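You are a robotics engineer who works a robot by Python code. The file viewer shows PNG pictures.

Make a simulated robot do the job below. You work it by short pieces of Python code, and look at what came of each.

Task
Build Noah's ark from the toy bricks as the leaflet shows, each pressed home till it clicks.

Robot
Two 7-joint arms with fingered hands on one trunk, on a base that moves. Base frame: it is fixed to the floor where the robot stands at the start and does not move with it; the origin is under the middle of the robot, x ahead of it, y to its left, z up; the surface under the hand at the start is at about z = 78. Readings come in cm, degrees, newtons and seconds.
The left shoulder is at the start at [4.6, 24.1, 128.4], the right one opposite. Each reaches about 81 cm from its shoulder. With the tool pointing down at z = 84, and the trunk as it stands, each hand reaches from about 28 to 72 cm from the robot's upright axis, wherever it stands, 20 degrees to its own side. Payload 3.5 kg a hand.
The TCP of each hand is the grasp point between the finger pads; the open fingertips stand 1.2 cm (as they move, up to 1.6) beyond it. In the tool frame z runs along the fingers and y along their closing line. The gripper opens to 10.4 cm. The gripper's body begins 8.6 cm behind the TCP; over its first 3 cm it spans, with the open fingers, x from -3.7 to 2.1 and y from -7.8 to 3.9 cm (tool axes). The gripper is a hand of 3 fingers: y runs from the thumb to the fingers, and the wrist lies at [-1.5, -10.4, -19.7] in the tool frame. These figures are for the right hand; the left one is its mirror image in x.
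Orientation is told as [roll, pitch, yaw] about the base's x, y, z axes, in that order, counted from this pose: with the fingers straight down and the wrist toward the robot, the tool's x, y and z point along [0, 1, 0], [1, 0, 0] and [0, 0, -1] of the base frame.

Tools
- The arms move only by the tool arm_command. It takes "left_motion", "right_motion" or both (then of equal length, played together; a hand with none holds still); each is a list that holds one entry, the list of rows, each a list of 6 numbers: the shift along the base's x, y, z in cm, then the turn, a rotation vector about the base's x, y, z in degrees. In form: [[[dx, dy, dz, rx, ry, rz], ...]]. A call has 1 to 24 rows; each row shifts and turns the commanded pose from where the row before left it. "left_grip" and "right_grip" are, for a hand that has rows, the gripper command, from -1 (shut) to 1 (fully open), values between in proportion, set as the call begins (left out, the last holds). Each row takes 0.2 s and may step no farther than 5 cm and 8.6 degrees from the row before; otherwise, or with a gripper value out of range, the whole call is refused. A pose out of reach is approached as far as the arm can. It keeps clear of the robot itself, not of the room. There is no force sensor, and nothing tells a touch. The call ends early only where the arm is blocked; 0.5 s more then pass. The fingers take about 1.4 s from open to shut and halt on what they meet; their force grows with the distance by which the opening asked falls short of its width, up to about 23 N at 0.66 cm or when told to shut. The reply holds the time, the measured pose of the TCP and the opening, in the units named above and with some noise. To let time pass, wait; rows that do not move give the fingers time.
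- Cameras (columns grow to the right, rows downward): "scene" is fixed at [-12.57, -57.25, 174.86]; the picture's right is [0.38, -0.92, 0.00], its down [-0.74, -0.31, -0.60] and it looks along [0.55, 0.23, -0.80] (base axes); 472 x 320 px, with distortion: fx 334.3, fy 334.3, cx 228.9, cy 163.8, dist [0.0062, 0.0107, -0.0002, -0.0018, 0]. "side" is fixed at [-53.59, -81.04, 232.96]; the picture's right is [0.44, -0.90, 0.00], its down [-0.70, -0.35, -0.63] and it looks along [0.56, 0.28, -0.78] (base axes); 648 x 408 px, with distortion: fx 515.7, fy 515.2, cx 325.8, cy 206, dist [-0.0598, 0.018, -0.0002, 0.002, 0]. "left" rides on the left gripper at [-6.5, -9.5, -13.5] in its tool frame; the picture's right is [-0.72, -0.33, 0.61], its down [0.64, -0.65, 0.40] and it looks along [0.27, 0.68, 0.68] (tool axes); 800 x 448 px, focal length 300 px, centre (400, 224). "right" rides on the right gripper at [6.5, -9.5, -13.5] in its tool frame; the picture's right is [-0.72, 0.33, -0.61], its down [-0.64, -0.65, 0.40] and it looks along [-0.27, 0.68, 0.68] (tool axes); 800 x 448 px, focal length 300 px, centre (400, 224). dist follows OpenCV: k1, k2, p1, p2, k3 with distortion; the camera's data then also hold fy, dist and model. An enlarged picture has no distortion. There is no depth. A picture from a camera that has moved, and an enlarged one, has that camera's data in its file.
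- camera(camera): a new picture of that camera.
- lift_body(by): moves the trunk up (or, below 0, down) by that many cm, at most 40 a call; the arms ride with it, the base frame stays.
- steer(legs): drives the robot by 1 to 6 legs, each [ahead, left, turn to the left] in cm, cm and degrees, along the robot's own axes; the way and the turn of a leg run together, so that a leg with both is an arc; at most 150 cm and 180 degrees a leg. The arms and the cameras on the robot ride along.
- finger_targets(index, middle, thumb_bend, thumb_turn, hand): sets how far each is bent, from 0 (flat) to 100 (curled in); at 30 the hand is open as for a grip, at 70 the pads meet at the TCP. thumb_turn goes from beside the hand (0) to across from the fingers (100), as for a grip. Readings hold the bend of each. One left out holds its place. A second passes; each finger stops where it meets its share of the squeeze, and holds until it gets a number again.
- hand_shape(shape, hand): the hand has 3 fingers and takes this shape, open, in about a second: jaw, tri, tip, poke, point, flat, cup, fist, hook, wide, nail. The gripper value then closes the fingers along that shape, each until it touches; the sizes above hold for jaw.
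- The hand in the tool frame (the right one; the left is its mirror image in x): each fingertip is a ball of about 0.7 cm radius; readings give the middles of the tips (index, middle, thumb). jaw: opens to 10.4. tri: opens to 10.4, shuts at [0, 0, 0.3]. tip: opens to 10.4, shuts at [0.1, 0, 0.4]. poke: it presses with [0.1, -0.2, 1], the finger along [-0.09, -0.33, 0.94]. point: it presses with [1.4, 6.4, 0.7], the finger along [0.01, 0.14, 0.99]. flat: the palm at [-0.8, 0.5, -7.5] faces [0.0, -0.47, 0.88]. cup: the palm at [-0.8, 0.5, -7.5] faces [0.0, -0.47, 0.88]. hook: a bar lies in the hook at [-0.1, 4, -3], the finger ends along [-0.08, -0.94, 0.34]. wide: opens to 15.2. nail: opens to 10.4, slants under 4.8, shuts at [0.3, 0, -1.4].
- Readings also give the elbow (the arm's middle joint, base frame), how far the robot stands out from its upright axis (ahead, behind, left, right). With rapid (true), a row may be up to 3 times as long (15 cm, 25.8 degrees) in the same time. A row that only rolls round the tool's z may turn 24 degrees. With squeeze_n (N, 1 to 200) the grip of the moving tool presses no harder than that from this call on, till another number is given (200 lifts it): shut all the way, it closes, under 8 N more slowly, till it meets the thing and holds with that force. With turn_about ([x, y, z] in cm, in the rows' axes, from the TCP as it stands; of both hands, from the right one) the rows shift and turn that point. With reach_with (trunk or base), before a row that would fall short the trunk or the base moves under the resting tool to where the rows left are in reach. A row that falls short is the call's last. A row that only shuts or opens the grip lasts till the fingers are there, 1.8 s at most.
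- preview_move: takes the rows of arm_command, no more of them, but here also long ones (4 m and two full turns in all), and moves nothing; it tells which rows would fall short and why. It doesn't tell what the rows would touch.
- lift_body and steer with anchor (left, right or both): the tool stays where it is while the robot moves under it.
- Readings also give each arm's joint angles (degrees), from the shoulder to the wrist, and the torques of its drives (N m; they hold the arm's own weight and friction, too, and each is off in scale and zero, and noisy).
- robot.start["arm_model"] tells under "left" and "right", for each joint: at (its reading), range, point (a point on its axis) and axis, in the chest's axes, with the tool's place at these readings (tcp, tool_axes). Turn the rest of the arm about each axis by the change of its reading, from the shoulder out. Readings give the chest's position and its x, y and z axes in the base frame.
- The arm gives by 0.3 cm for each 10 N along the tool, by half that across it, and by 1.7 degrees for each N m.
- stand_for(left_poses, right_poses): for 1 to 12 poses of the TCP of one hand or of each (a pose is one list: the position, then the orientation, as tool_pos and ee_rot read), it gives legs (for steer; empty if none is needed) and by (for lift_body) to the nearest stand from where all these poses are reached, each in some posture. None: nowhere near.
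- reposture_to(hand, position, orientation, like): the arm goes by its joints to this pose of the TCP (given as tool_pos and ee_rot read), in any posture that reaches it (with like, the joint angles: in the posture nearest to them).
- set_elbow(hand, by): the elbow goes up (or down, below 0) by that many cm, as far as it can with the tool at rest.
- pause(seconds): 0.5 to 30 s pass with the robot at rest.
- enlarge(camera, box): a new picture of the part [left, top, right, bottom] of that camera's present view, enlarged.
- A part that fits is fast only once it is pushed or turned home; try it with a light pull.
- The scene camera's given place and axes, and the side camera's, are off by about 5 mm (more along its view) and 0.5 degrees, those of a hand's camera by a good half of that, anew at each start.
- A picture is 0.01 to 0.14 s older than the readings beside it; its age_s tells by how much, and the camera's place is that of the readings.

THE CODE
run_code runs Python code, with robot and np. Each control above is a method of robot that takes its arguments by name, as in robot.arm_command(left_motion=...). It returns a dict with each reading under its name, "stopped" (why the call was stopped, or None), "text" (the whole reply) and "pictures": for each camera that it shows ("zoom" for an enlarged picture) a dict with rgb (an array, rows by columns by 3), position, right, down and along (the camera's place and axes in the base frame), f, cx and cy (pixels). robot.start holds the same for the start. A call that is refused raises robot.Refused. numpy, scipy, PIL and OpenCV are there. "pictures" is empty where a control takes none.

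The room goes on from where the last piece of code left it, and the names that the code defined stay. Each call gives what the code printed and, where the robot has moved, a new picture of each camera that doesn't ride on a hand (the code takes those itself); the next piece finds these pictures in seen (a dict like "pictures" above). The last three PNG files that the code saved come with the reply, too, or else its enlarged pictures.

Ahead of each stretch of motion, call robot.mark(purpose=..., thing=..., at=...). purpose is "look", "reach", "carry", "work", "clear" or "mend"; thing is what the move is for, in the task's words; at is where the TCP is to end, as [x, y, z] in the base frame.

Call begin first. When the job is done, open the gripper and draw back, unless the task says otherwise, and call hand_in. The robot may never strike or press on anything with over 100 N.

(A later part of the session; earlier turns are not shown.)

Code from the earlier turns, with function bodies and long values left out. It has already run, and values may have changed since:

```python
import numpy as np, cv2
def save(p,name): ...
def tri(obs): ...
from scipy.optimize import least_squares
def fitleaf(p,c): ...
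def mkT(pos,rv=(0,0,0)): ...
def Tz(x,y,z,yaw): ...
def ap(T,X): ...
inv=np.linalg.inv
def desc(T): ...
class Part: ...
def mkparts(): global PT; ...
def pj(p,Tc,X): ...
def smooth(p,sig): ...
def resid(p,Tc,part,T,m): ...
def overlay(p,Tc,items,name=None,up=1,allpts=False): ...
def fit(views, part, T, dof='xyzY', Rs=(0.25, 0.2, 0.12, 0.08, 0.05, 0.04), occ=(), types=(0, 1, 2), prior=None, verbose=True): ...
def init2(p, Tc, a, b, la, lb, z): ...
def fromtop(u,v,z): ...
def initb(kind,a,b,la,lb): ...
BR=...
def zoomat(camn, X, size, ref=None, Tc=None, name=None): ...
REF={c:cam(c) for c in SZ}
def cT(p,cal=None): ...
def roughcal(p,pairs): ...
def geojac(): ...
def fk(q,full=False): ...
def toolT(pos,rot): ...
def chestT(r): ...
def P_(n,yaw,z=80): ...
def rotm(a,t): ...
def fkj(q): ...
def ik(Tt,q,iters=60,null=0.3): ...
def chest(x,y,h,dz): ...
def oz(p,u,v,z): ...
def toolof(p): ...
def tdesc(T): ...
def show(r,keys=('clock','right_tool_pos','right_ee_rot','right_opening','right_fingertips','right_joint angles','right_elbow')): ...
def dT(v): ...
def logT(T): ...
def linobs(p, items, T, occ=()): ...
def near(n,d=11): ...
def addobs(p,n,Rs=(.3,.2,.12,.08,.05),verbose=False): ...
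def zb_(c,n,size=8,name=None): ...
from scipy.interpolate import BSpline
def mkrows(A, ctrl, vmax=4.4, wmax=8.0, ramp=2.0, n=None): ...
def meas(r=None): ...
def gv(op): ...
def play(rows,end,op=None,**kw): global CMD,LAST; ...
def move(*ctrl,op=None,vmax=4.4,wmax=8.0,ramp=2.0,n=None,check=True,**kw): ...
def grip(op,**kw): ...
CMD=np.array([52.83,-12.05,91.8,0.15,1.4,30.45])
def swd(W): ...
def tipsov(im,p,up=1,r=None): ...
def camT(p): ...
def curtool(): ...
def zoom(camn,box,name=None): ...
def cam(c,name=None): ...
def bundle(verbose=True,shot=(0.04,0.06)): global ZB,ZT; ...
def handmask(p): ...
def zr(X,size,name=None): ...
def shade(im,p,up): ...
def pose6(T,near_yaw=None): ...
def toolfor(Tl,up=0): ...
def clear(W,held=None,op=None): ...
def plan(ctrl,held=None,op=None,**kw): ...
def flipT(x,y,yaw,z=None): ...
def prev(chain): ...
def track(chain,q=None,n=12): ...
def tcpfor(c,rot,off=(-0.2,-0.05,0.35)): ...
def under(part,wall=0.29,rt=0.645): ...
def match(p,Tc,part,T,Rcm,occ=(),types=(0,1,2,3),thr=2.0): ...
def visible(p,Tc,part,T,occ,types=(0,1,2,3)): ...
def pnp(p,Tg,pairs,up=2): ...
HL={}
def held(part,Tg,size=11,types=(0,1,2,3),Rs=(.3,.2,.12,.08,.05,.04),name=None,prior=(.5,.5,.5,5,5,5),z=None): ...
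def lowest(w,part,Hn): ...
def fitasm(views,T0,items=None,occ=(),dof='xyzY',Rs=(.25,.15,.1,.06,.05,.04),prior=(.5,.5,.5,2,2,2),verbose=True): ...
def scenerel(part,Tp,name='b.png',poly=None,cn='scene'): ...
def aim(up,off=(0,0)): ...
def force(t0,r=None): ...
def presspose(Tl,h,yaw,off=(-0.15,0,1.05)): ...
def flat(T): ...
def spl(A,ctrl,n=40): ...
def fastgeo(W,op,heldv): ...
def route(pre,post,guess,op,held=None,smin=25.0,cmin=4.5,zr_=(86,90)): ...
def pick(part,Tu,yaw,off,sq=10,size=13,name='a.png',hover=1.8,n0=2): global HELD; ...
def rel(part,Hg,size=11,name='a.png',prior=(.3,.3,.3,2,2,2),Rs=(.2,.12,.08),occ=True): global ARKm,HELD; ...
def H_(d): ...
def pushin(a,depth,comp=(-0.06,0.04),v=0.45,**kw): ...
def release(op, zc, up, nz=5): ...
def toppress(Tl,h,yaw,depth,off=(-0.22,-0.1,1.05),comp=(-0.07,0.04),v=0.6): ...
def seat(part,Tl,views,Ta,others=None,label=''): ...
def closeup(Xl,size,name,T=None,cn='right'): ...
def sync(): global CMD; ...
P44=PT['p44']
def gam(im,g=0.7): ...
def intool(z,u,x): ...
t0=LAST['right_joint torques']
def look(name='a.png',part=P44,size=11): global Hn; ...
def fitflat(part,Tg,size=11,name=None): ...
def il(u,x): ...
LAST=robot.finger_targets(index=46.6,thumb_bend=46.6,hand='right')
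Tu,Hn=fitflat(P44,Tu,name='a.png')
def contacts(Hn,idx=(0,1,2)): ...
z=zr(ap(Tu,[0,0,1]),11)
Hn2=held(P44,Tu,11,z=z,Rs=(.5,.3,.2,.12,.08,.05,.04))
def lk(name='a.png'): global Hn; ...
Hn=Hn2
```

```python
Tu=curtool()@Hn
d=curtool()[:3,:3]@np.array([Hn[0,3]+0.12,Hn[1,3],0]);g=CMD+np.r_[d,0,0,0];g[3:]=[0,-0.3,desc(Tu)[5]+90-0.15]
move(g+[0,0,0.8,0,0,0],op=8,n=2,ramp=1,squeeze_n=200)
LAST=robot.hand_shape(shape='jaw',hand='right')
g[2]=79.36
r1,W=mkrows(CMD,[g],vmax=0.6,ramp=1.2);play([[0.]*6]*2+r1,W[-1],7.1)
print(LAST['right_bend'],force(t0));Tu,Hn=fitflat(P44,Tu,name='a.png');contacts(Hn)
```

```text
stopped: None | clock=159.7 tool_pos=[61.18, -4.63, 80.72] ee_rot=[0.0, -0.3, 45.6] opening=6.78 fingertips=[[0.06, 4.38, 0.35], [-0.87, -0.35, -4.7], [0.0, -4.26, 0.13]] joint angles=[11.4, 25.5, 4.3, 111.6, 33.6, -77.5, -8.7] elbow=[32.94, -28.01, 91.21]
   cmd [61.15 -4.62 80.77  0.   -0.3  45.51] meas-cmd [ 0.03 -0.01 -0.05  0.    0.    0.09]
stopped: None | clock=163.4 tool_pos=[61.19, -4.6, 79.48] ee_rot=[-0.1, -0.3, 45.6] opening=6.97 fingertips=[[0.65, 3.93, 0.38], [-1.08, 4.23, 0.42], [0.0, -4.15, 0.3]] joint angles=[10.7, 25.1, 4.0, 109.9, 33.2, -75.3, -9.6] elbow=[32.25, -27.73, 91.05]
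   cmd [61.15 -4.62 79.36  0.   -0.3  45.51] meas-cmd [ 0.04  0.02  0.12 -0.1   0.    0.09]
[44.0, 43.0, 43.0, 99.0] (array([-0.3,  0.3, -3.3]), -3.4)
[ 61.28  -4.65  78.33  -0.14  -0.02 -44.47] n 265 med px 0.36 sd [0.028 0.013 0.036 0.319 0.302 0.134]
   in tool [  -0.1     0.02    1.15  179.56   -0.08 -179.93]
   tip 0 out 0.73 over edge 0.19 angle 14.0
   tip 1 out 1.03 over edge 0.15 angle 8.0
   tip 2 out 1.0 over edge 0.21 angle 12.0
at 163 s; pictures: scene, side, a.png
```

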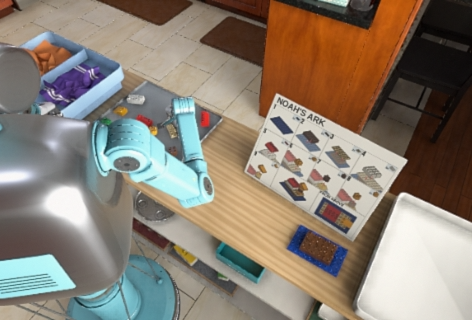

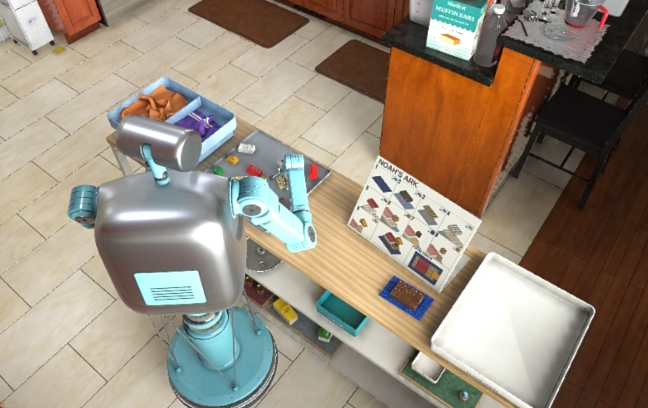

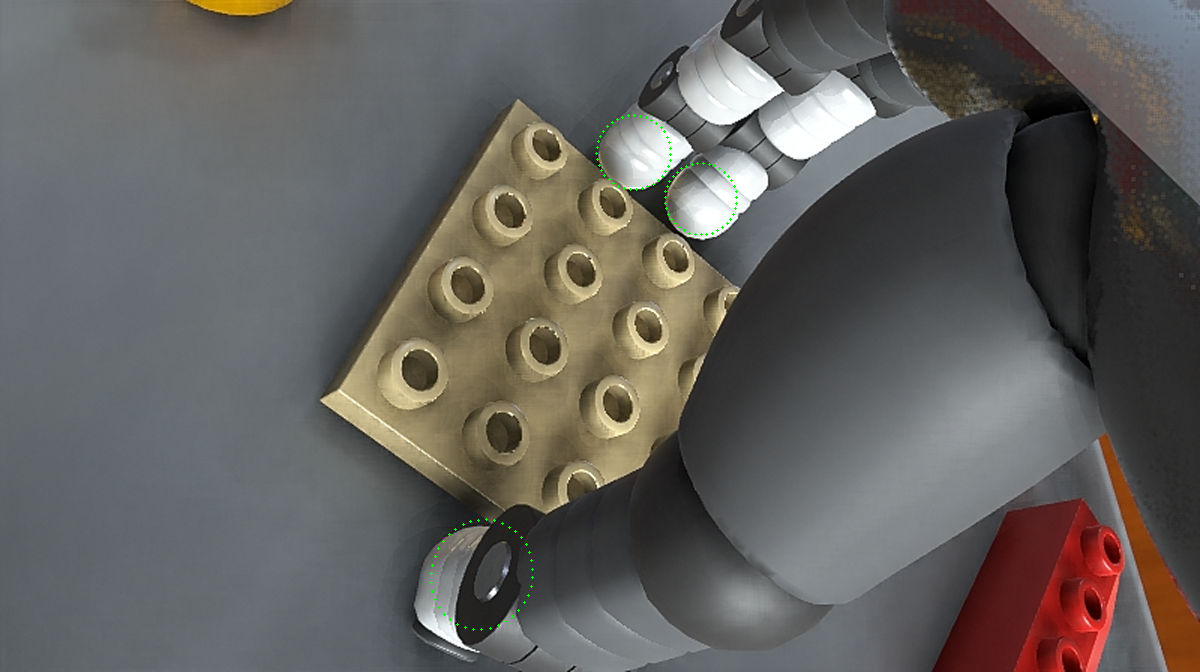

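```python
play([[0.]*6]*3,CMD,6.05);print(LAST['right_bend'],force(t0));Tu,Hn=fitflat(P44,Tu,name='a.png');contacts(Hn)
```

```text
stopped: None | clock=164.6 tool_pos=[61.23, -4.68, 79.66] ee_rot=[-0.1, -0.5, 45.8] opening=5.71 fingertips=[[0.63, 3.53, 0.38], [-1.0, 3.61, 0.39], [-0.03, -3.74, 0.33]] joint angles=[10.8, 25.2, 4.0, 110.1, 33.2, -75.3, -9.6] elbow=[32.26, -27.77, 91.24]
   cmd [61.15 -4.62 79.36  0.   -0.3  45.51] meas-cmd [ 0.08 -0.06  0.3  -0.1  -0.2   0.29]
[48.0, 48.0, 48.0, 100.0] (array([ 0.2,  1.3, -7.2]), -6.7)
[ 61.16  -4.89  78.37  -0.2    0.08 -43.78] n 256 med px 0.36 sd [0.028 0.013 0.037 0.312 0.334 0.129]
   in tool [ -0.1   -0.21   1.28 179.3   -0.18 179.58]
   tip 0 out 0.56 over edge 0.34 angle 31.0
   tip 1 out 0.63 over edge 0.33 angle 28.0
   tip 2 out 0.37 over edge 0.3 angle 39.0
at 165 s; pictures: scene, side, a.png
```

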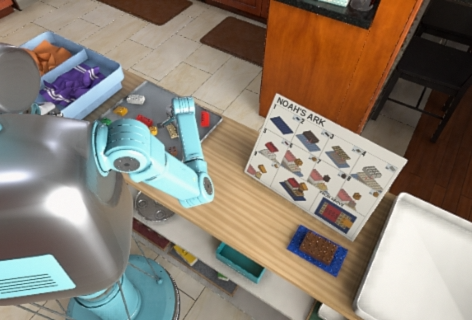

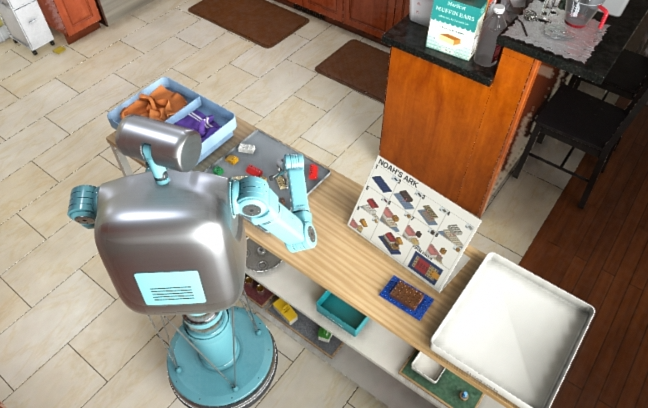

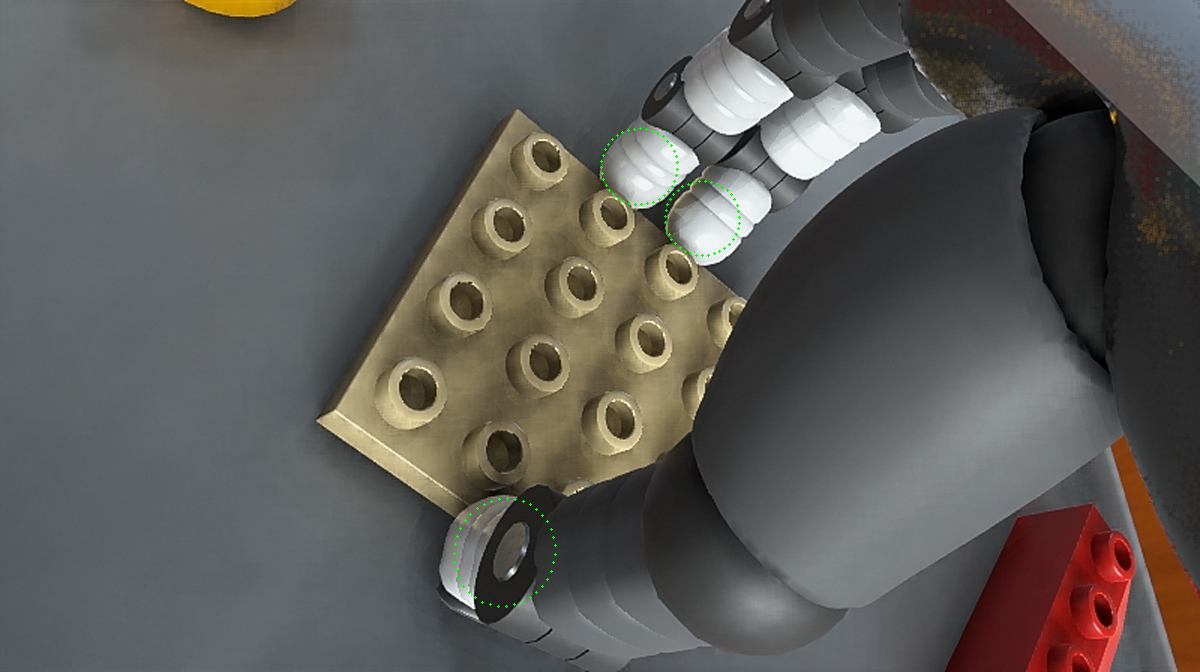

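```python
move(CMD+[0,0,-0.2,0,0,0],op=0,n=3,ramp=0.5,check=False,squeeze_n=2);print(LAST['right_bend'],force(t0));Tu,Hn=fitflat(P44,Tu,name='a.png');contacts(Hn)
```

```text
stopped: None | clock=165.4 tool_pos=[61.17, -4.64, 79.55] ee_rot=[-0.1, -0.5, 45.8] opening=5.91 fingertips=[[0.6, 3.6, 0.43], [-1.0, 3.61, 0.39], [0.07, -3.91, 0.33]] joint angles=[10.8, 25.1, 3.9, 109.8, 33.1, -75.0, -9.7] elbow=[32.25, -27.96, 91.42]
   cmd [61.15 -4.62 79.16  0.   -0.3  45.51] meas-cmd [ 0.02 -0.02  0.39 -0.1  -0.2   0.29]
[48.0, 48.0, 47.0, 100.0] (array([ 0.5,  0.6, -7.2]), -6.7)
[ 61.1   -4.88  78.39  -0.22   0.08 -43.81] n 256 med px 0.35 sd [0.028 0.013 0.036 0.311 0.322 0.127]
   in tool [ -0.12  -0.23   1.16 179.28  -0.18 179.61]
   tip 0 out 0.65 over edge 0.16 angle 14.0
   tip 1 out 0.65 over edge 0.21 angle 18.0
   tip 2 out 0.52 over edge 0.17 angle 18.0
at 165 s; pictures: scene, side, a.png
```

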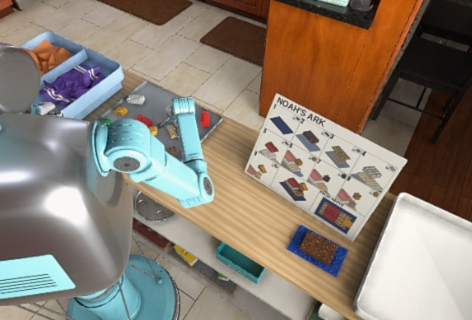

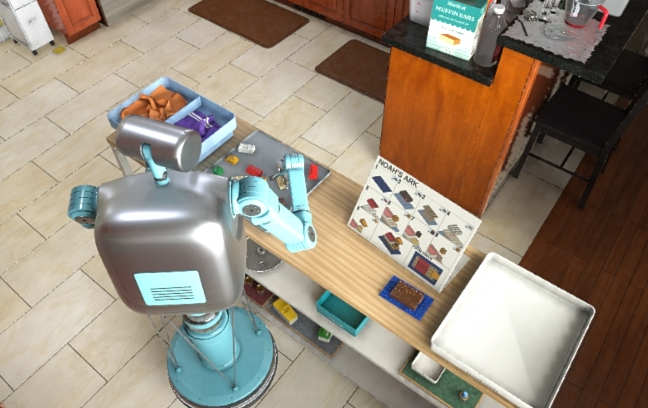

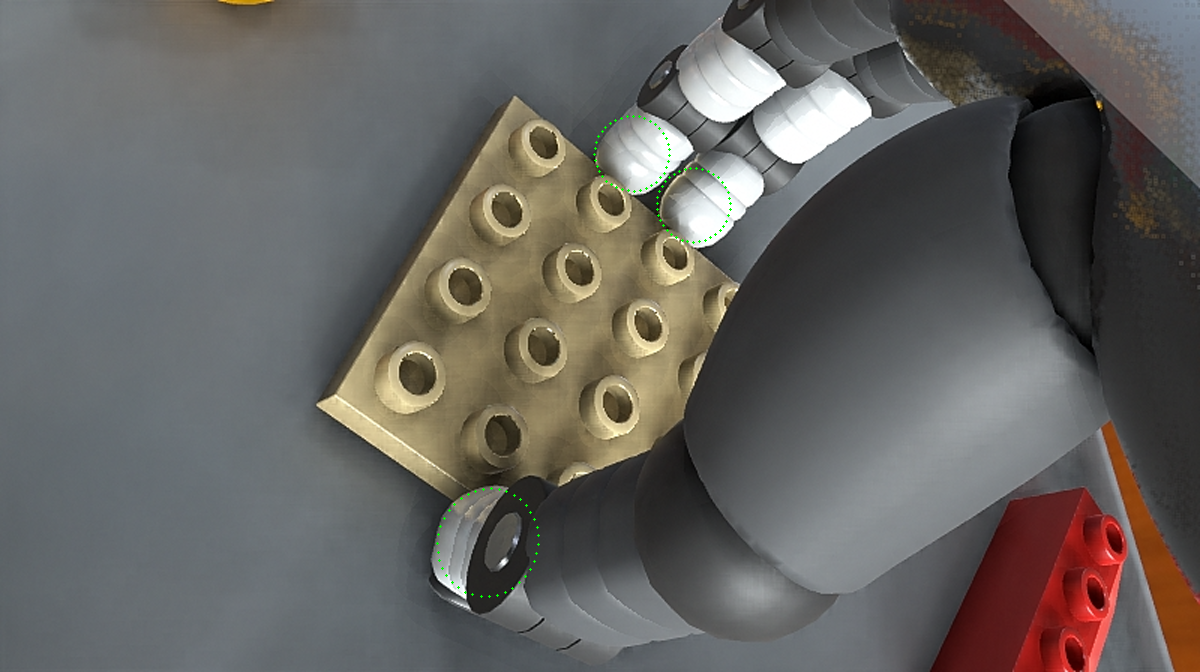

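```python
move(CMD+[0,0,-0.03,0,0.5,0],n=3,ramp=0.5,check=False);print(LAST['right_bend'],force(t0));Tu,Hn=fitflat(P44,Tu,name='a.png');contacts(Hn)
```

```text
stopped: None | clock=166.2 tool_pos=[61.17, -4.64, 79.54] ee_rot=[0.0, -0.3, 45.7] opening=5.91 fingertips=[[0.6, 3.6, 0.43], [-1.0, 3.61, 0.39], [0.07, -3.91, 0.33]] joint angles=[10.9, 25.1, 3.9, 109.8, 33.1, -75.3, -9.6] elbow=[32.53, -27.92, 91.16]
   cmd [61.15 -4.62 79.13  0.    0.2  45.51] meas-cmd [ 0.02 -0.02  0.41  0.   -0.5   0.19]
[48.0, 48.0, 47.0, 100.0] (array([-0.8,  0.1, -7.7]), -8.2)
[ 61.11  -4.88  78.38  -0.18   0.15 -43.89] n 251 med px 0.3 sd [0.027 0.012 0.035 0.304 0.333 0.128]
   in tool [ -0.13  -0.22   1.16 179.52  -0.15 179.59]
   tip 0 out 0.65 over edge 0.15 angle 13.0
   tip 1 out 0.65 over edge 0.19 angle 17.0
   tip 2 out 0.52 over edge 0.19 angle 20.0
at 166 s; pictures: scene, side, a.png
```

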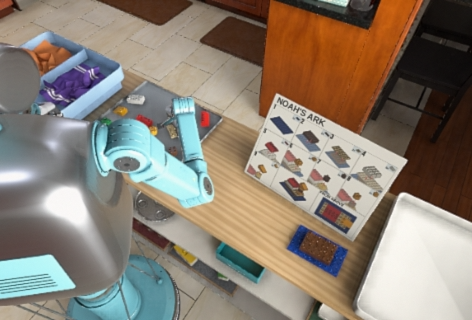

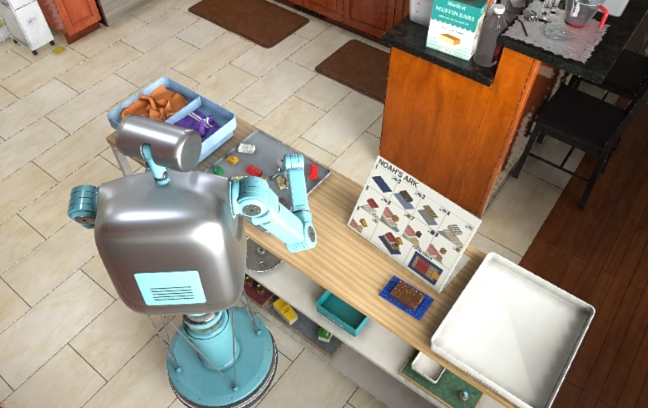

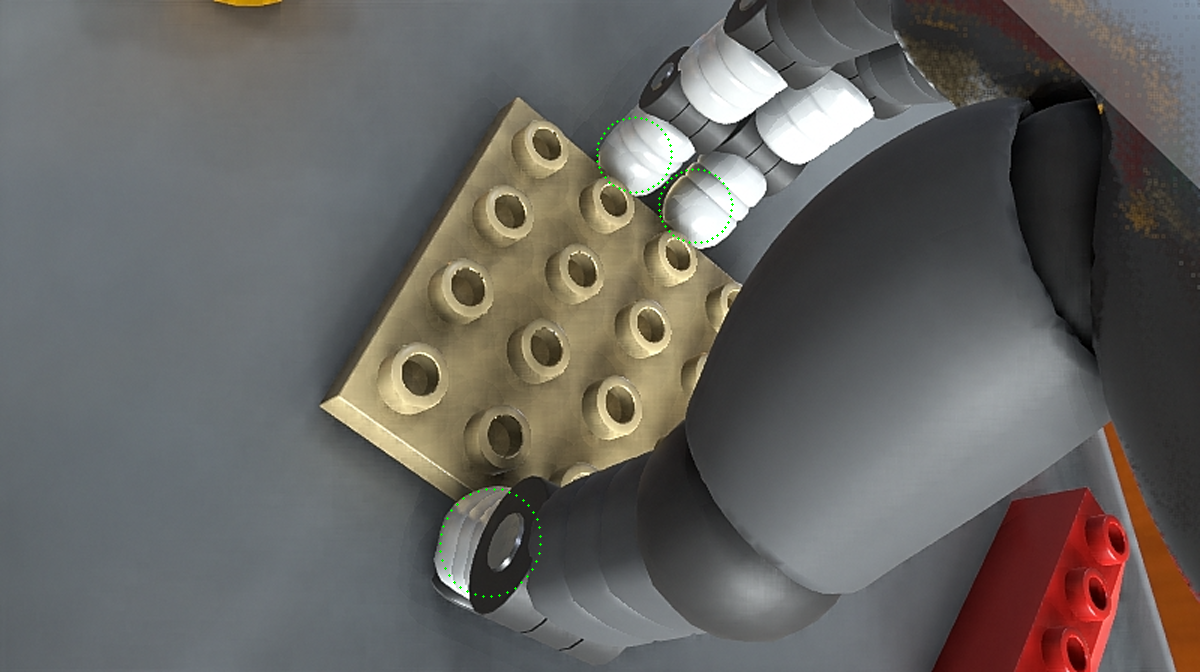

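```python
move(CMD+[0,0,0.36,0,0,0],n=3,ramp=0.5,check=False);print(LAST['right_bend'],force(t0));lk('a.png');contacts(Hn)
move(CMD+[0,0,0.2,0,0,0],n=3,ramp=0.5,check=False);print(LAST['right_bend'],force(t0));lk('b.png');contacts(Hn)
```

```text
stopped: None | clock=166.9 tool_pos=[61.18, -4.63, 79.59] ee_rot=[0.0, -0.1, 45.8] opening=5.9 fingertips=[[0.6, 3.6, 0.43], [-1.0, 3.61, 0.39], [0.07, -3.91, 0.33]] joint angles=[11.1, 25.2, 3.8, 109.7, 33.2, -75.6, -9.5] elbow=[32.58, -27.82, 91.06]
   cmd [61.15 -4.62 79.49  0.    0.2  45.51] meas-cmd [ 0.03 -0.01  0.1   0.   -0.3   0.29]
[48.0, 48.0, 47.0, 100.0] (array([-0.1,  0. , -2.4]), -2.4)
   n 231 world [ 61.11  -4.88  78.38  -0.18   0.06 -43.8 ] in tool [ -0.12  -0.23   1.21 179.72  -0.06 179.6 ]
   tip 0 out 0.65 over edge 0.19 angle 16.0
   tip 1 out 0.65 over edge 0.23 angle 19.0
   tip 2 out 0.51 over edge 0.25 angle 26.0
stopped: None | clock=167.5 tool_pos=[61.15, -4.61, 79.68] ee_rot=[0.1, 0.0, 45.8] opening=5.87 fingertips=[[0.6, 3.6, 0.43], [-1.0, 3.61, 0.39], [0.05, -3.85, 0.3]] joint angles=[11.2, 25.2, 3.8, 109.8, 33.3, -75.9, -9.4] elbow=[32.46, -27.55, 91.04]
   cmd [61.15 -4.62 79.69  0.    0.2  45.51] meas-cmd [-0.    0.01 -0.01  0.1  -0.2   0.29]
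[48.0, 48.0, 47.0, 100.0] (array([-0.3, -0.2, -1.4]), -1.6)
   n 231 world [ 61.1   -4.84  78.4   -0.14   0.01 -43.76] in tool [ -0.13  -0.2    1.28 179.86   0.09 179.56]
   tip 0 out 0.64 over edge 0.25 angle 22.0
   tip 1 out 0.63 over edge 0.29 angle 25.0
   tip 2 out 0.47 over edge 0.36 angle 37.0
at 168 s; pictures: scene, side, a.png, b.png
```

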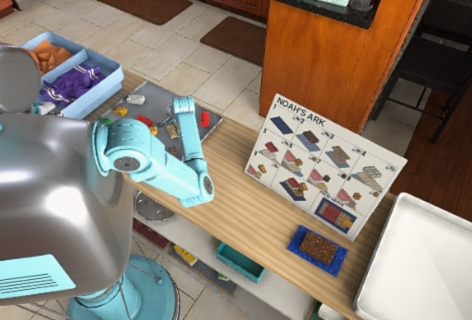

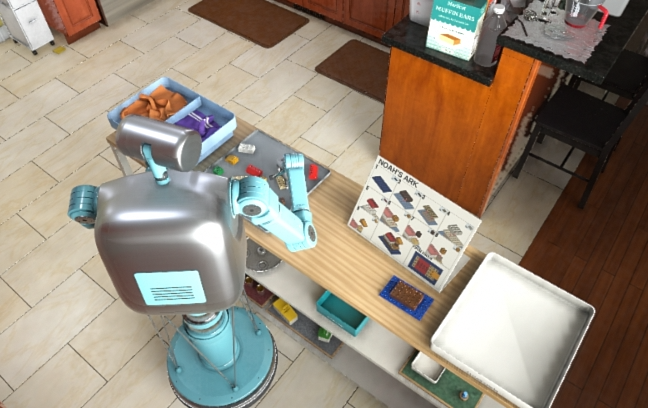

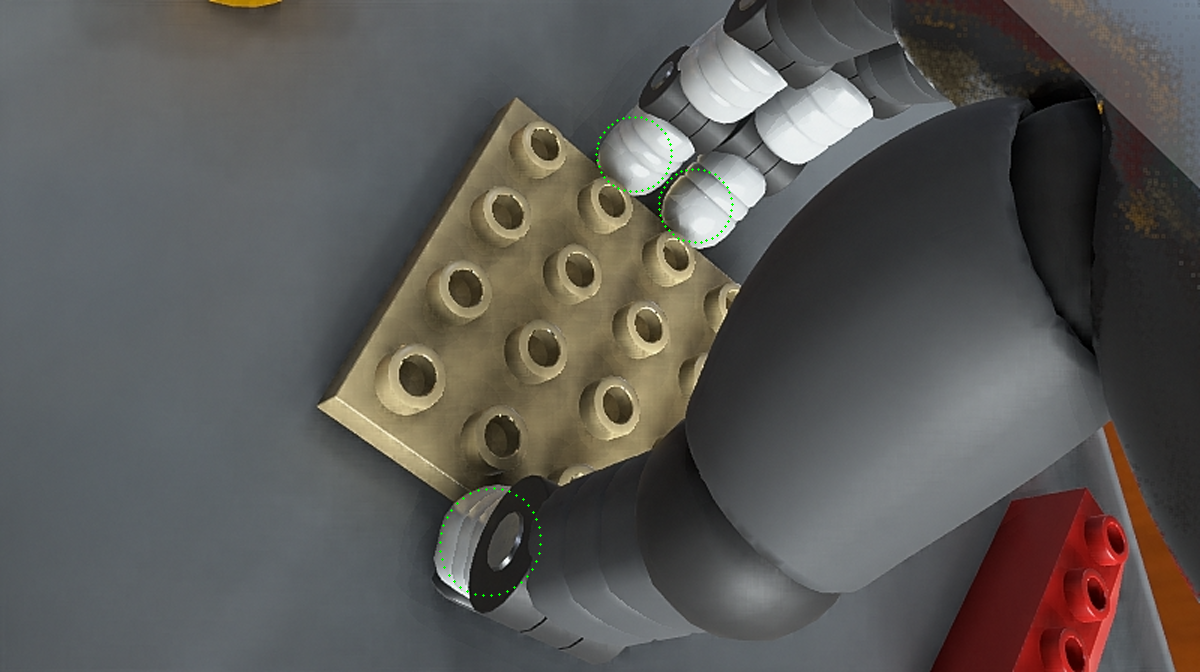

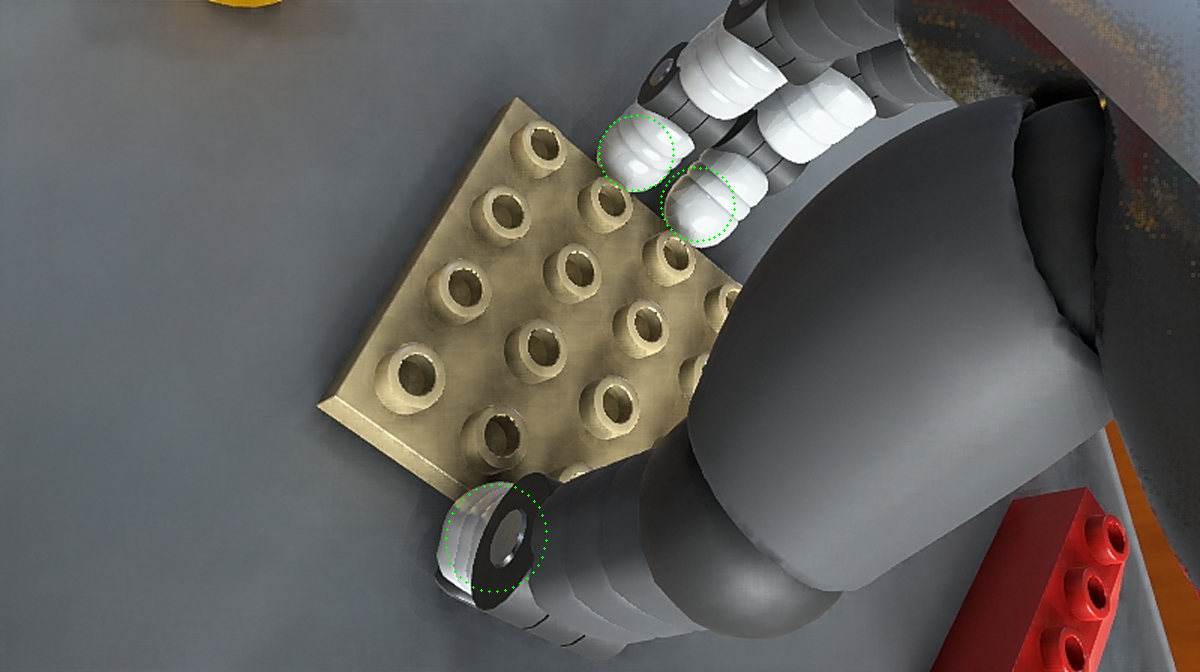

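```python
Tu=curtool()@Hn
p=cam('right');s=cam('scene');sd_=cam('side');pl=cam('left')
def ortho(p,Tc,z,x0=34,x1=84,y0=-24,y1=32,k=14):
    ys,xs=np.meshgrid(np.arange(y1,y0,-1/k),np.arange(x1,x0,-1/k));X=np.c_[xs.ravel(),ys.ravel(),np.full(xs.size,z)]
    u=pj(p,Tc,X).astype(np.float32);dd=(X-Tc[:3,3])@Tc[:3,2];u[dd<=0]=-1
    im=cv2.remap(p['rgb'],u[:,0].reshape(xs.shape),u[:,1].reshape(xs.shape),cv2.INTER_CUBIC);im=gam(im,0.8)
    for x in range(int(np.ceil(x0/5))*5,int(x1),5):
        for y in range(int(np.ceil(y0/5))*5,int(y1),5):
            c=(int((y1-y)*k),int((x1-x)*k));cv2.circle(im,c,1,(255,0,255),-1)
            if x%10==0 and y%10==0: cv2.putText(im,f'{x},{y}',c,0,0.35,(0,0,0),1)
    return im
zs=zoomat('scene',[58,3,79],42,Tc=cT(REF['scene']));zd=zoomat('side',[58,3,79],42,Tc=cT(REF['side']))
save(ortho(zs,cT(zs),79.3),'a.png');save(ortho(p,cT(p),79.3),'b.png');save(p,'c.png')
```

```text
at 168 s; pictures: a.png, b.png, c.png
```

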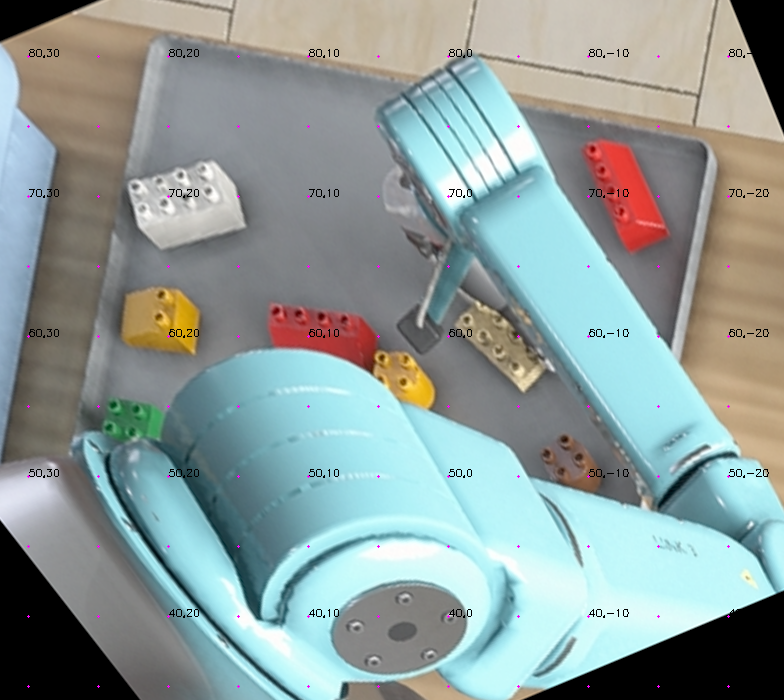

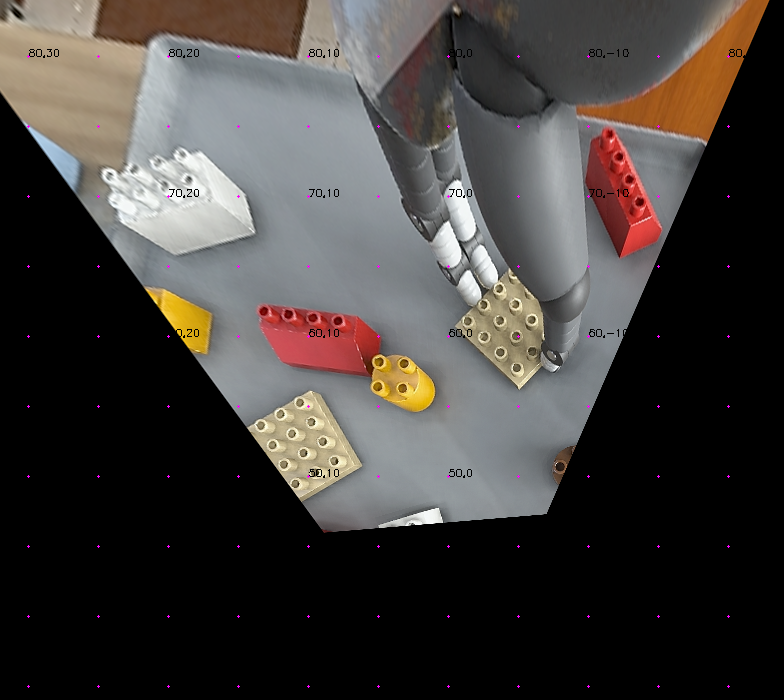

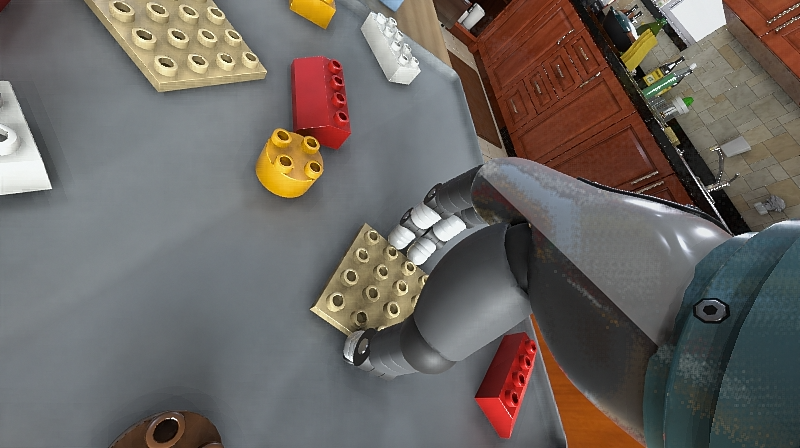

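```python
def tilted(c,ang,dz=0,fw=0,piv=(0,-3.9,0.32)):
    T=toolT(c[:3],c[3:]);T2=T@mkT(piv)@mkT([0,0,0],[-ang,0,0])@mkT(-np.array(piv));v=pose6(T2)
    y=np.radians(c[5]);v[:3]+=[fw*np.cos(y),fw*np.sin(y),dz];v[5]=c[5]+(v[5]-c[5]+180)%360-180;return v
g=CMD.copy();g[2]=79.16;g[4]=0.6
print(np.round(tilted(g,12,0.3),2))
move(g,op=0,n=2,ramp=0.5,check=False,squeeze_n=1);lk('a.png');contacts(Hn);print(force(t0));gF=CMD.copy()
```

```text
[ 61.05  -4.72  80.27  -0.   -11.4   45.51]
stopped: None | clock=168.2 tool_pos=[61.2, -4.48, 79.62] ee_rot=[-0.3, 0.0, 45.6] opening=5.92 fingertips=[[0.6, 3.6, 0.43], [-1.0, 3.61, 0.39], [-0.07, -4.0, 0.36]] joint angles=[11.2, 25.2, 3.5, 109.7, 32.7, -75.7, -9.3] elbow=[32.46, -27.55, 91.04]
   cmd [61.15 -4.62 79.16  0.    0.6  45.51] meas-cmd [ 0.05  0.14  0.46 -0.3  -0.6   0.09]
   n 237 world [ 61.13  -4.72  78.44   0.01   0.04 -43.95] in tool [  -0.11   -0.22    1.18 -179.99   -0.34  179.55]
   tip 0 out 0.65 over edge 0.14 angle 12.0
   tip 1 out 0.65 over edge 0.19 angle 16.0
   tip 2 out 0.61 over edge 0.21 angle 19.0
(array([-0.7, -0.1, -7.8]), -8.3)
at 168 s; pictures: scene, side, a.png
```

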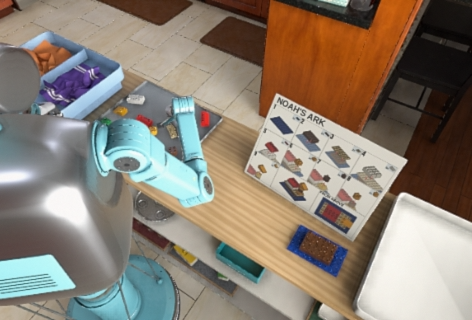

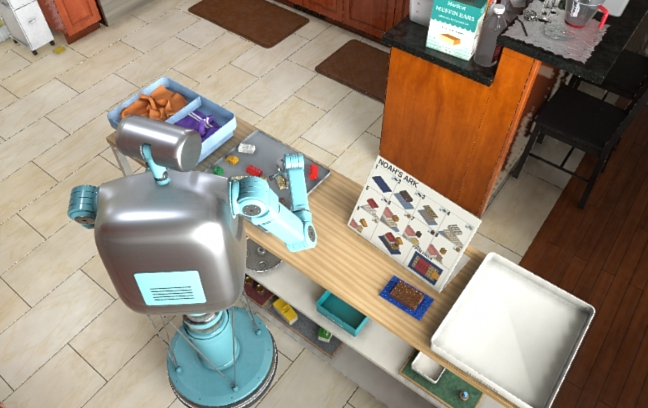

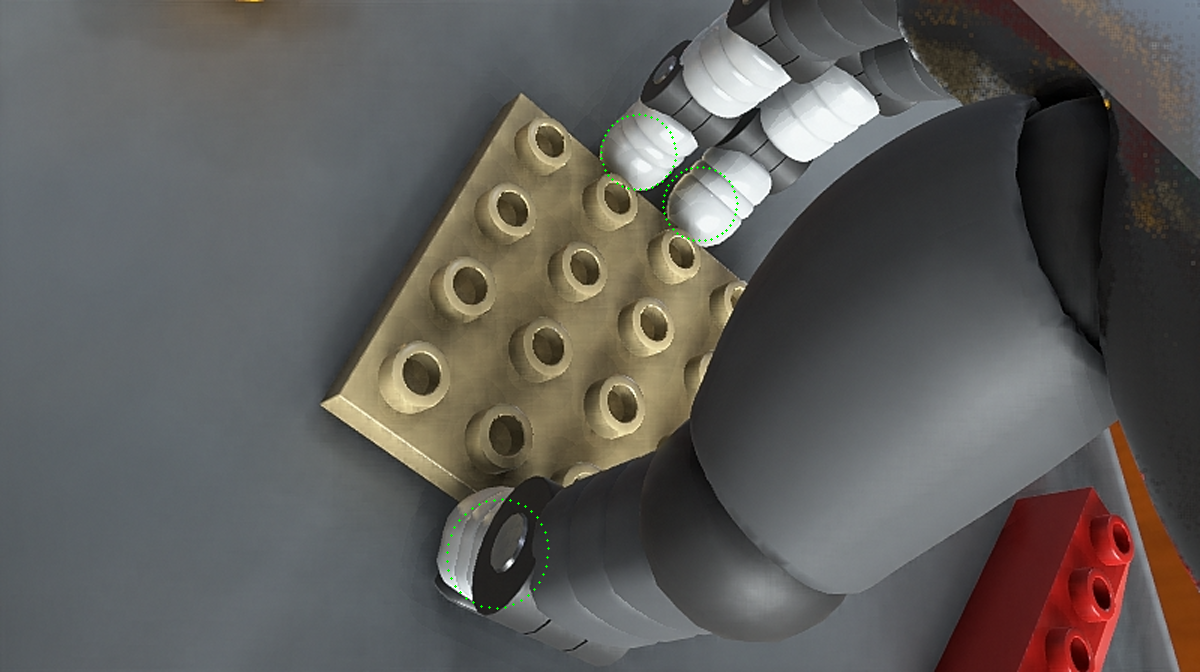

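```python
move(tilted(gF,10,0.25),n=2,ramp=0.3,check=False);print(force(t0));lk('a.png');contacts(Hn)
```

```text
stopped: None | clock=169.1 tool_pos=[61.01, -4.78, 80.1] ee_rot=[0.0, -9.3, 45.6] opening=5.68 fingertips=[[0.56, 3.51, 0.34], [-1.05, 3.51, 0.46], [-0.06, -3.79, 0.31]] joint angles=[4.1, 23.4, 8.6, 113.6, 35.9, -65.7, -13.6] elbow=[29.31, -28.85, 90.59]
   cmd [61.08 -4.69 80.08 -0.   -9.4  45.51] meas-cmd [-0.07 -0.09  0.02  0.    0.1   0.09]
(array([-4.5, -2. , -0.6]), -3.7)
   n 274 world [ 61.18  -4.7   78.32  -0.02   0.06 -43.74] in tool [ -0.07  -0.12   1.79 170.68  -0.17 179.36]
   tip 0 out 0.18 over edge 1.41 angle 83.0
   tip 1 out 0.18 over edge 1.29 angle 82.0
   tip 2 out 0.69 over edge 0.25 angle 20.0
at 169 s; pictures: scene, side, a.png
```

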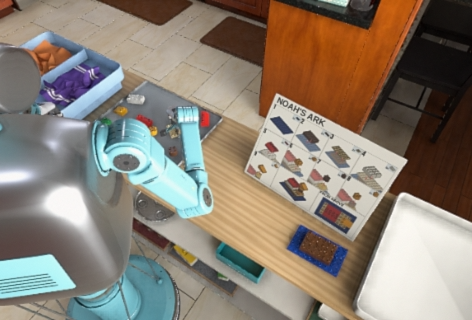

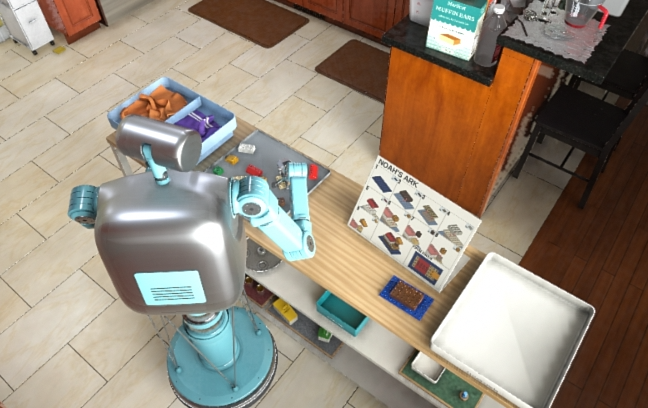

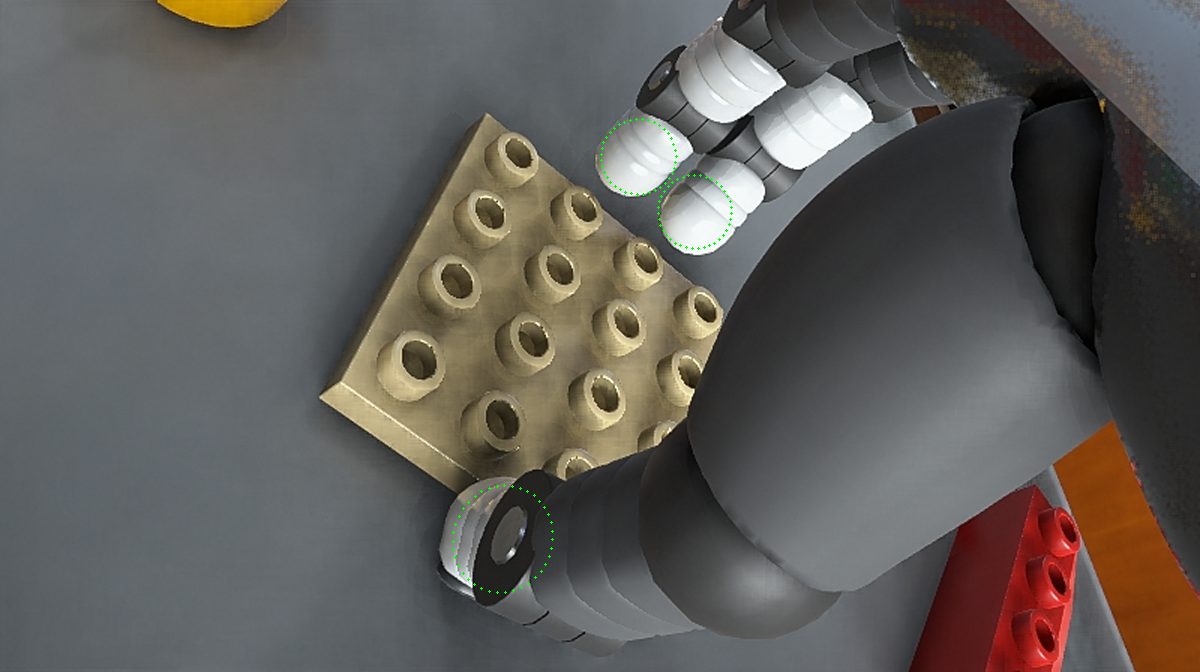

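```python
Tu=curtool()@Hn;Tu=mkT([Tu[0,3],Tu[1,3],78.36],[0,0,desc(Tu)[5]]);BR['tanB']=('p44',Tu)
def outline(part,T,n=12):
    if part.kind=='round':
        k=np.linspace(0,2*np.pi,48,endpoint=False);P=np.c_[1.573*np.cos(k),1.573*np.sin(k)]
    else:
        a,b=part.V[:,0].max(),part.V[:,1].max();C=np.array([[a,b],[-a,b],[-a,-b],[a,-b],[a,b]]);P=np.vstack([np.linspace(C[i],C[i+1],n*2,endpoint=False) for i in range(4)])
    return ap(T,np.c_[P,np.zeros(len(P))])[:,:2]
def sdf(part,T,P):
    Q=(P-T[:2,3])@T[:2,:2]
    if part.kind=='round': return np.linalg.norm(Q,axis=1)-1.573
    q=np.abs(Q)-[part.V[:,0].max(),part.V[:,1].max()];return np.linalg.norm(np.maximum(q,0),axis=1)+np.minimum(q.max(1),0)
def clr2(x,y,psi,obs,op=6.1,plate=True):
    T=mkT([x,y,0],[0,0,psi]);P=outline(P44,T);h=op/2+.75
    D=ap(T,[[h,.7,0],[h,-1,0],[-h,.1,0]])[:,:2];D2=ap(T,[[h+.7,.7,0],[h+.7,-1,0],[-h-.5,.1,0]])[:,:2];o=[]
    for k,(q,To) in obs.items():
        m=min(sdf(q,To,P).min() if plate else 9,(sdf(q,To,D)-.8).min())
        if q.h>1: m=min(m,(sdf(q,To,D2)-.9).min())
        o.append(m)
    return np.array(o)
CHI=desc(Tu)[5];ux=np.array([np.cos(np.radians(CHI)),np.sin(np.radians(CHI))])
cB=np.array([60.7,-8.1]);cA=cB-6.4*ux
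obs={k:(PT[v[0]],v[1]) for k,v in BR.items() if k in('whiteA','red24','redA','y22','yround','bround','green','redB')}
print(list(obs));print('tanB slot',np.round(clr2(*cB,CHI+90,obs,7),1));print('tanA slot',cA,np.round(clr2(*cA,CHI+90,obs,7),1))
a0=desc(BR['tanA'][1]);print('tanA now',np.round(clr2(a0[0],a0[1],a0[5]+90,obs,7.2),1),np.round(clr2(a0[0],a0[1],a0[5]+180,obs,7.2),1))
def dragplan(s,e,guess,obs,m=0.5):
    def path(x):
        Cp=np.vstack([s,x.reshape(-1,3),e]);k=3;t=np.r_[[0]*k,np.linspace(0,1,len(Cp)-k+1),[1]*k];return BSpline(t,Cp,k)(np.linspace(0,1,50)),Cp
    def f(x):
        W,_=path(x);c=np.array([clr2(*w,obs) for w in W]);d=np.diff(W,axis=0)
        return np.r_[np.maximum(m-c,0).ravel()*10,np.linalg.norm(d[:,:2],axis=1)*.5,d[:,2]*.08]
    r=least_squares(f,np.ravel(guess).astype(float));W,Cp=path(r.x);c=np.array([clr2(*w,obs) for w in W]);print(np.round(Cp,1).tolist(),dict(zip(obs,np.round(c.min(0),2))));return Cp,W
obs2=dict(obs);obs2['tanB']=(P44,mkT([*cB,0],[0,0,CHI]))
e=np.r_[cA-0.6*ux,CHI+90]
CpA,WA=dragplan(np.r_[a0[:2],a0[5]+90],e,[[51.5,10.5,65],[51,7,88],[51.3,3,88],[51.5,-.5,85],[53.5,-2,55]],obs2)
CpA2,WA2=dragplan(np.r_[a0[:2],a0[5]+180],e,[[51.5,10.5,105],[51,7,90],[51.3,3,88],[51.5,-.5,85],[53.5,-2,55]],obs2)
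```

```text
['whiteA', 'redA', 'redB', 'y22', 'yround', 'red24', 'green', 'bround']
tanB slot [12.7  9.1  4.3 11.3  6.2 17.7 24.6  4.2]
tanA slot [56.07609829 -3.6751234 ] [ 6.3  4.5 10.7  6.1  0.8 11.3 19.5  0.4]
tanA now [ 3.9  0.8 24.9 12.   4.7  1.   4.7 14.4] [ 4.9  1.8 22.3 12.6  2.1  1.3  3.8 14. ]
[[52.0, 11.4, 30.4], [52.2, 9.9, 39.0], [51.2, 6.3, 96.9], [51.3, 3.3, 86.6], [51.5, -1.8, 106.0], [51.1, -3.5, 23.1], [55.6, -3.3, 46.3]] {'whiteA': np.float64(0.48), 'redA': np.float64(1.18), 'redB': np.float64(11.25), 'y22': np.float64(1.69), 'yround': np.float64(0.47), 'red24': np.float64(1.17), 'green': np.float64(4.67), 'bround': np.float64(0.47), 'tanB': np.float64(0.65)}
[[52.0, 11.4, 120.4], [51.9, 9.9, 114.4], [49.9, 10.3, 96.0], [51.7, 3.3, 91.5], [51.2, -2.1, 98.8], [51.4, -3.5, 23.6], [55.6, -3.3, 46.3]] {'whiteA': np.float64(0.47), 'redA': np.float64(1.79), 'redB': np.float64(11.25), 'y22': np.float64(1.67), 'yround': np.float64(0.48), 'red24': np.float64(0.53), 'green': np.float64(4.19), 'bround': np.float64(0.49), 'tanB': np.float64(0.65)}
at 169 s; pictures: none, as the robot has not moved
```

```python
CHI=-12.;ux=np.array([np.cos(np.radians(CHI)),np.sin(np.radians(CHI))]);cA=np.array([56.5,-5.0]);cB=cA+6.4*ux
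print('tanB slot',cB,np.round(clr2(*cB,CHI+90,obs,7),1));print('tanA slot',cA,np.round(clr2(*cA,CHI+90,obs,7),1))
obs2['tanB']=(P44,mkT([*cB,0],[0,0,CHI]));e=np.r_[cA-0.6*ux,CHI+90]
CpA,WA=dragplan(np.r_[a0[:2],a0[5]+90],e,[[51.8,10.5,65],[51.3,7,88],[51.3,3,88],[51.6,-2.5,88],[53.5,-4,80]],obs2,0.45)
im=ortho(zs,cT(zs),78.4,x0=38,x1=76,y0=-18,y1=24,k=20)*0+230
def uv(P): return np.c_[(24-P[:,1])*20,(76-P[:,0])*20].astype(np.int32)
for k,(q,T) in obs2.items(): cv2.polylines(im,[uv(outline(q,T))],True,(200,0,0),2)
for w in WA[::4]: cv2.polylines(im,[uv(outline(P44,mkT([w[0],w[1],0],[0,0,w[2]])))],True,(0,0,200),1)
save(im,'a.png')
for w in ([*cB,79.6,0,0,78],[52,11.3,79.6,0,0,30],[51.3,3,79.6,0,0,90],[*cA,79.6,0,0,78]):
    print(swd([w]),robot.preview_move(right_motion=[mkrows(CMD,[w],n=12)[0]])['text'].split('\n')[0])
```

```text
tanB slot [62.76014464 -6.33063482] [13.2  6.4  2.9 14.1  5.2 17.4 22.3  6.9]
tanA slot [56.5 -5. ] [ 6.8  5.2  8.6  7.7  0.6 11.4 19.5  1.1]
[[52.0, 11.4, 30.4], [50.5, 9.8, 45.8], [52.7, 7.0, 65.7], [50.5, 3.3, 99.8], [52.7, -3.7, 98.7], [53.4, -3.6, 87.9], [55.9, -4.9, 78.0]] {'whiteA': np.float64(0.44), 'redA': np.float64(1.18), 'redB': np.float64(9.22), 'y22': np.float64(3.49), 'yround': np.float64(0.4), 'red24': np.float64(0.66), 'green': np.float64(4.67), 'bround': np.float64(0.41), 'tanB': np.float64(0.65)}
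[43.99323857] every row is in reach
[36.93514998] every row is in reach
[37.54133011] every row is in reach
[38.52618466] every row is in reach
at 171 s; pictures: scene, side, a.png
```

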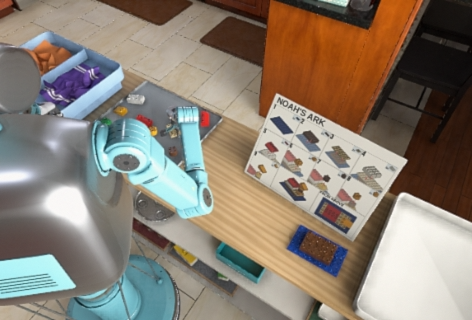

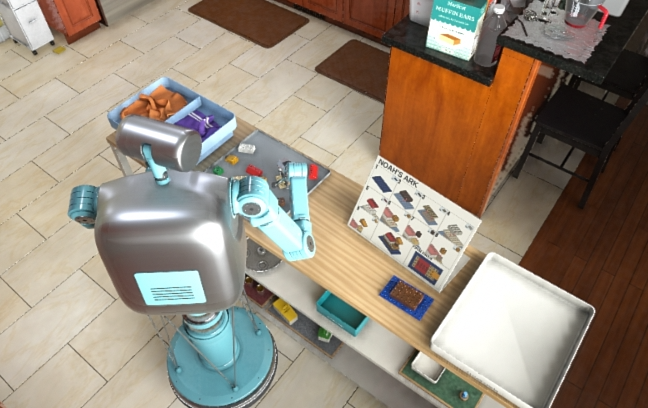

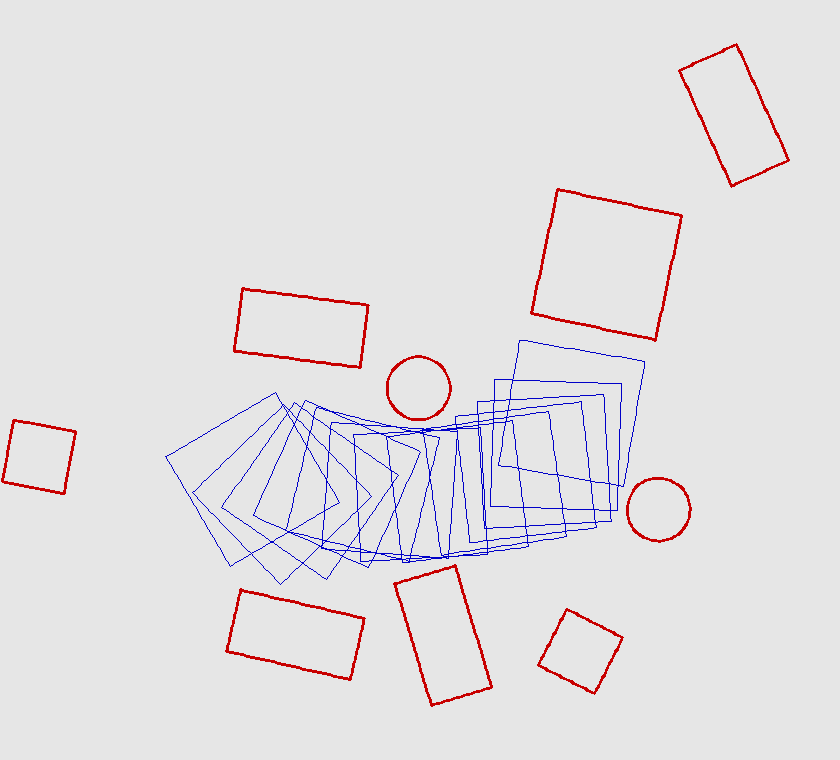

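```python
print(robot.preview_move(right_motion=[[[0,0,0,0,0,0]]])['text'])
cam('right');z=zr(ap(Tu,[0,0,1]),11);save(z['rgb'],'a.png')
T=fit([(z,cT(z))],P44,Tu,dof='xyY',Rs=(.5,.3,.2,.12),types=(0,1));T=fit([(z,cT(z))],P44,T,dof='xyzRPY',Rs=(.1,.06,.05),types=(0,1,2,3))
```

```text
every row is in reach
right fingertips at the last pose, as now bent (base frame): [[63.0, -1.9, 80.2], [64.1, -3.2, 80.2], [58.7, -7.1, 79.2]]
[ 61.34  -4.57  78.36   0.     0.   -44.01] n 246 med px 0.36 sd [0.009 0.008 0.175]
[ 61.36  -4.57  78.34  -0.03   0.01 -43.97] n 290 med px 0.28 sd [0.028 0.014 0.03  0.221 0.212 0.115]
at 171 s; pictures: scene, side, a.png
```

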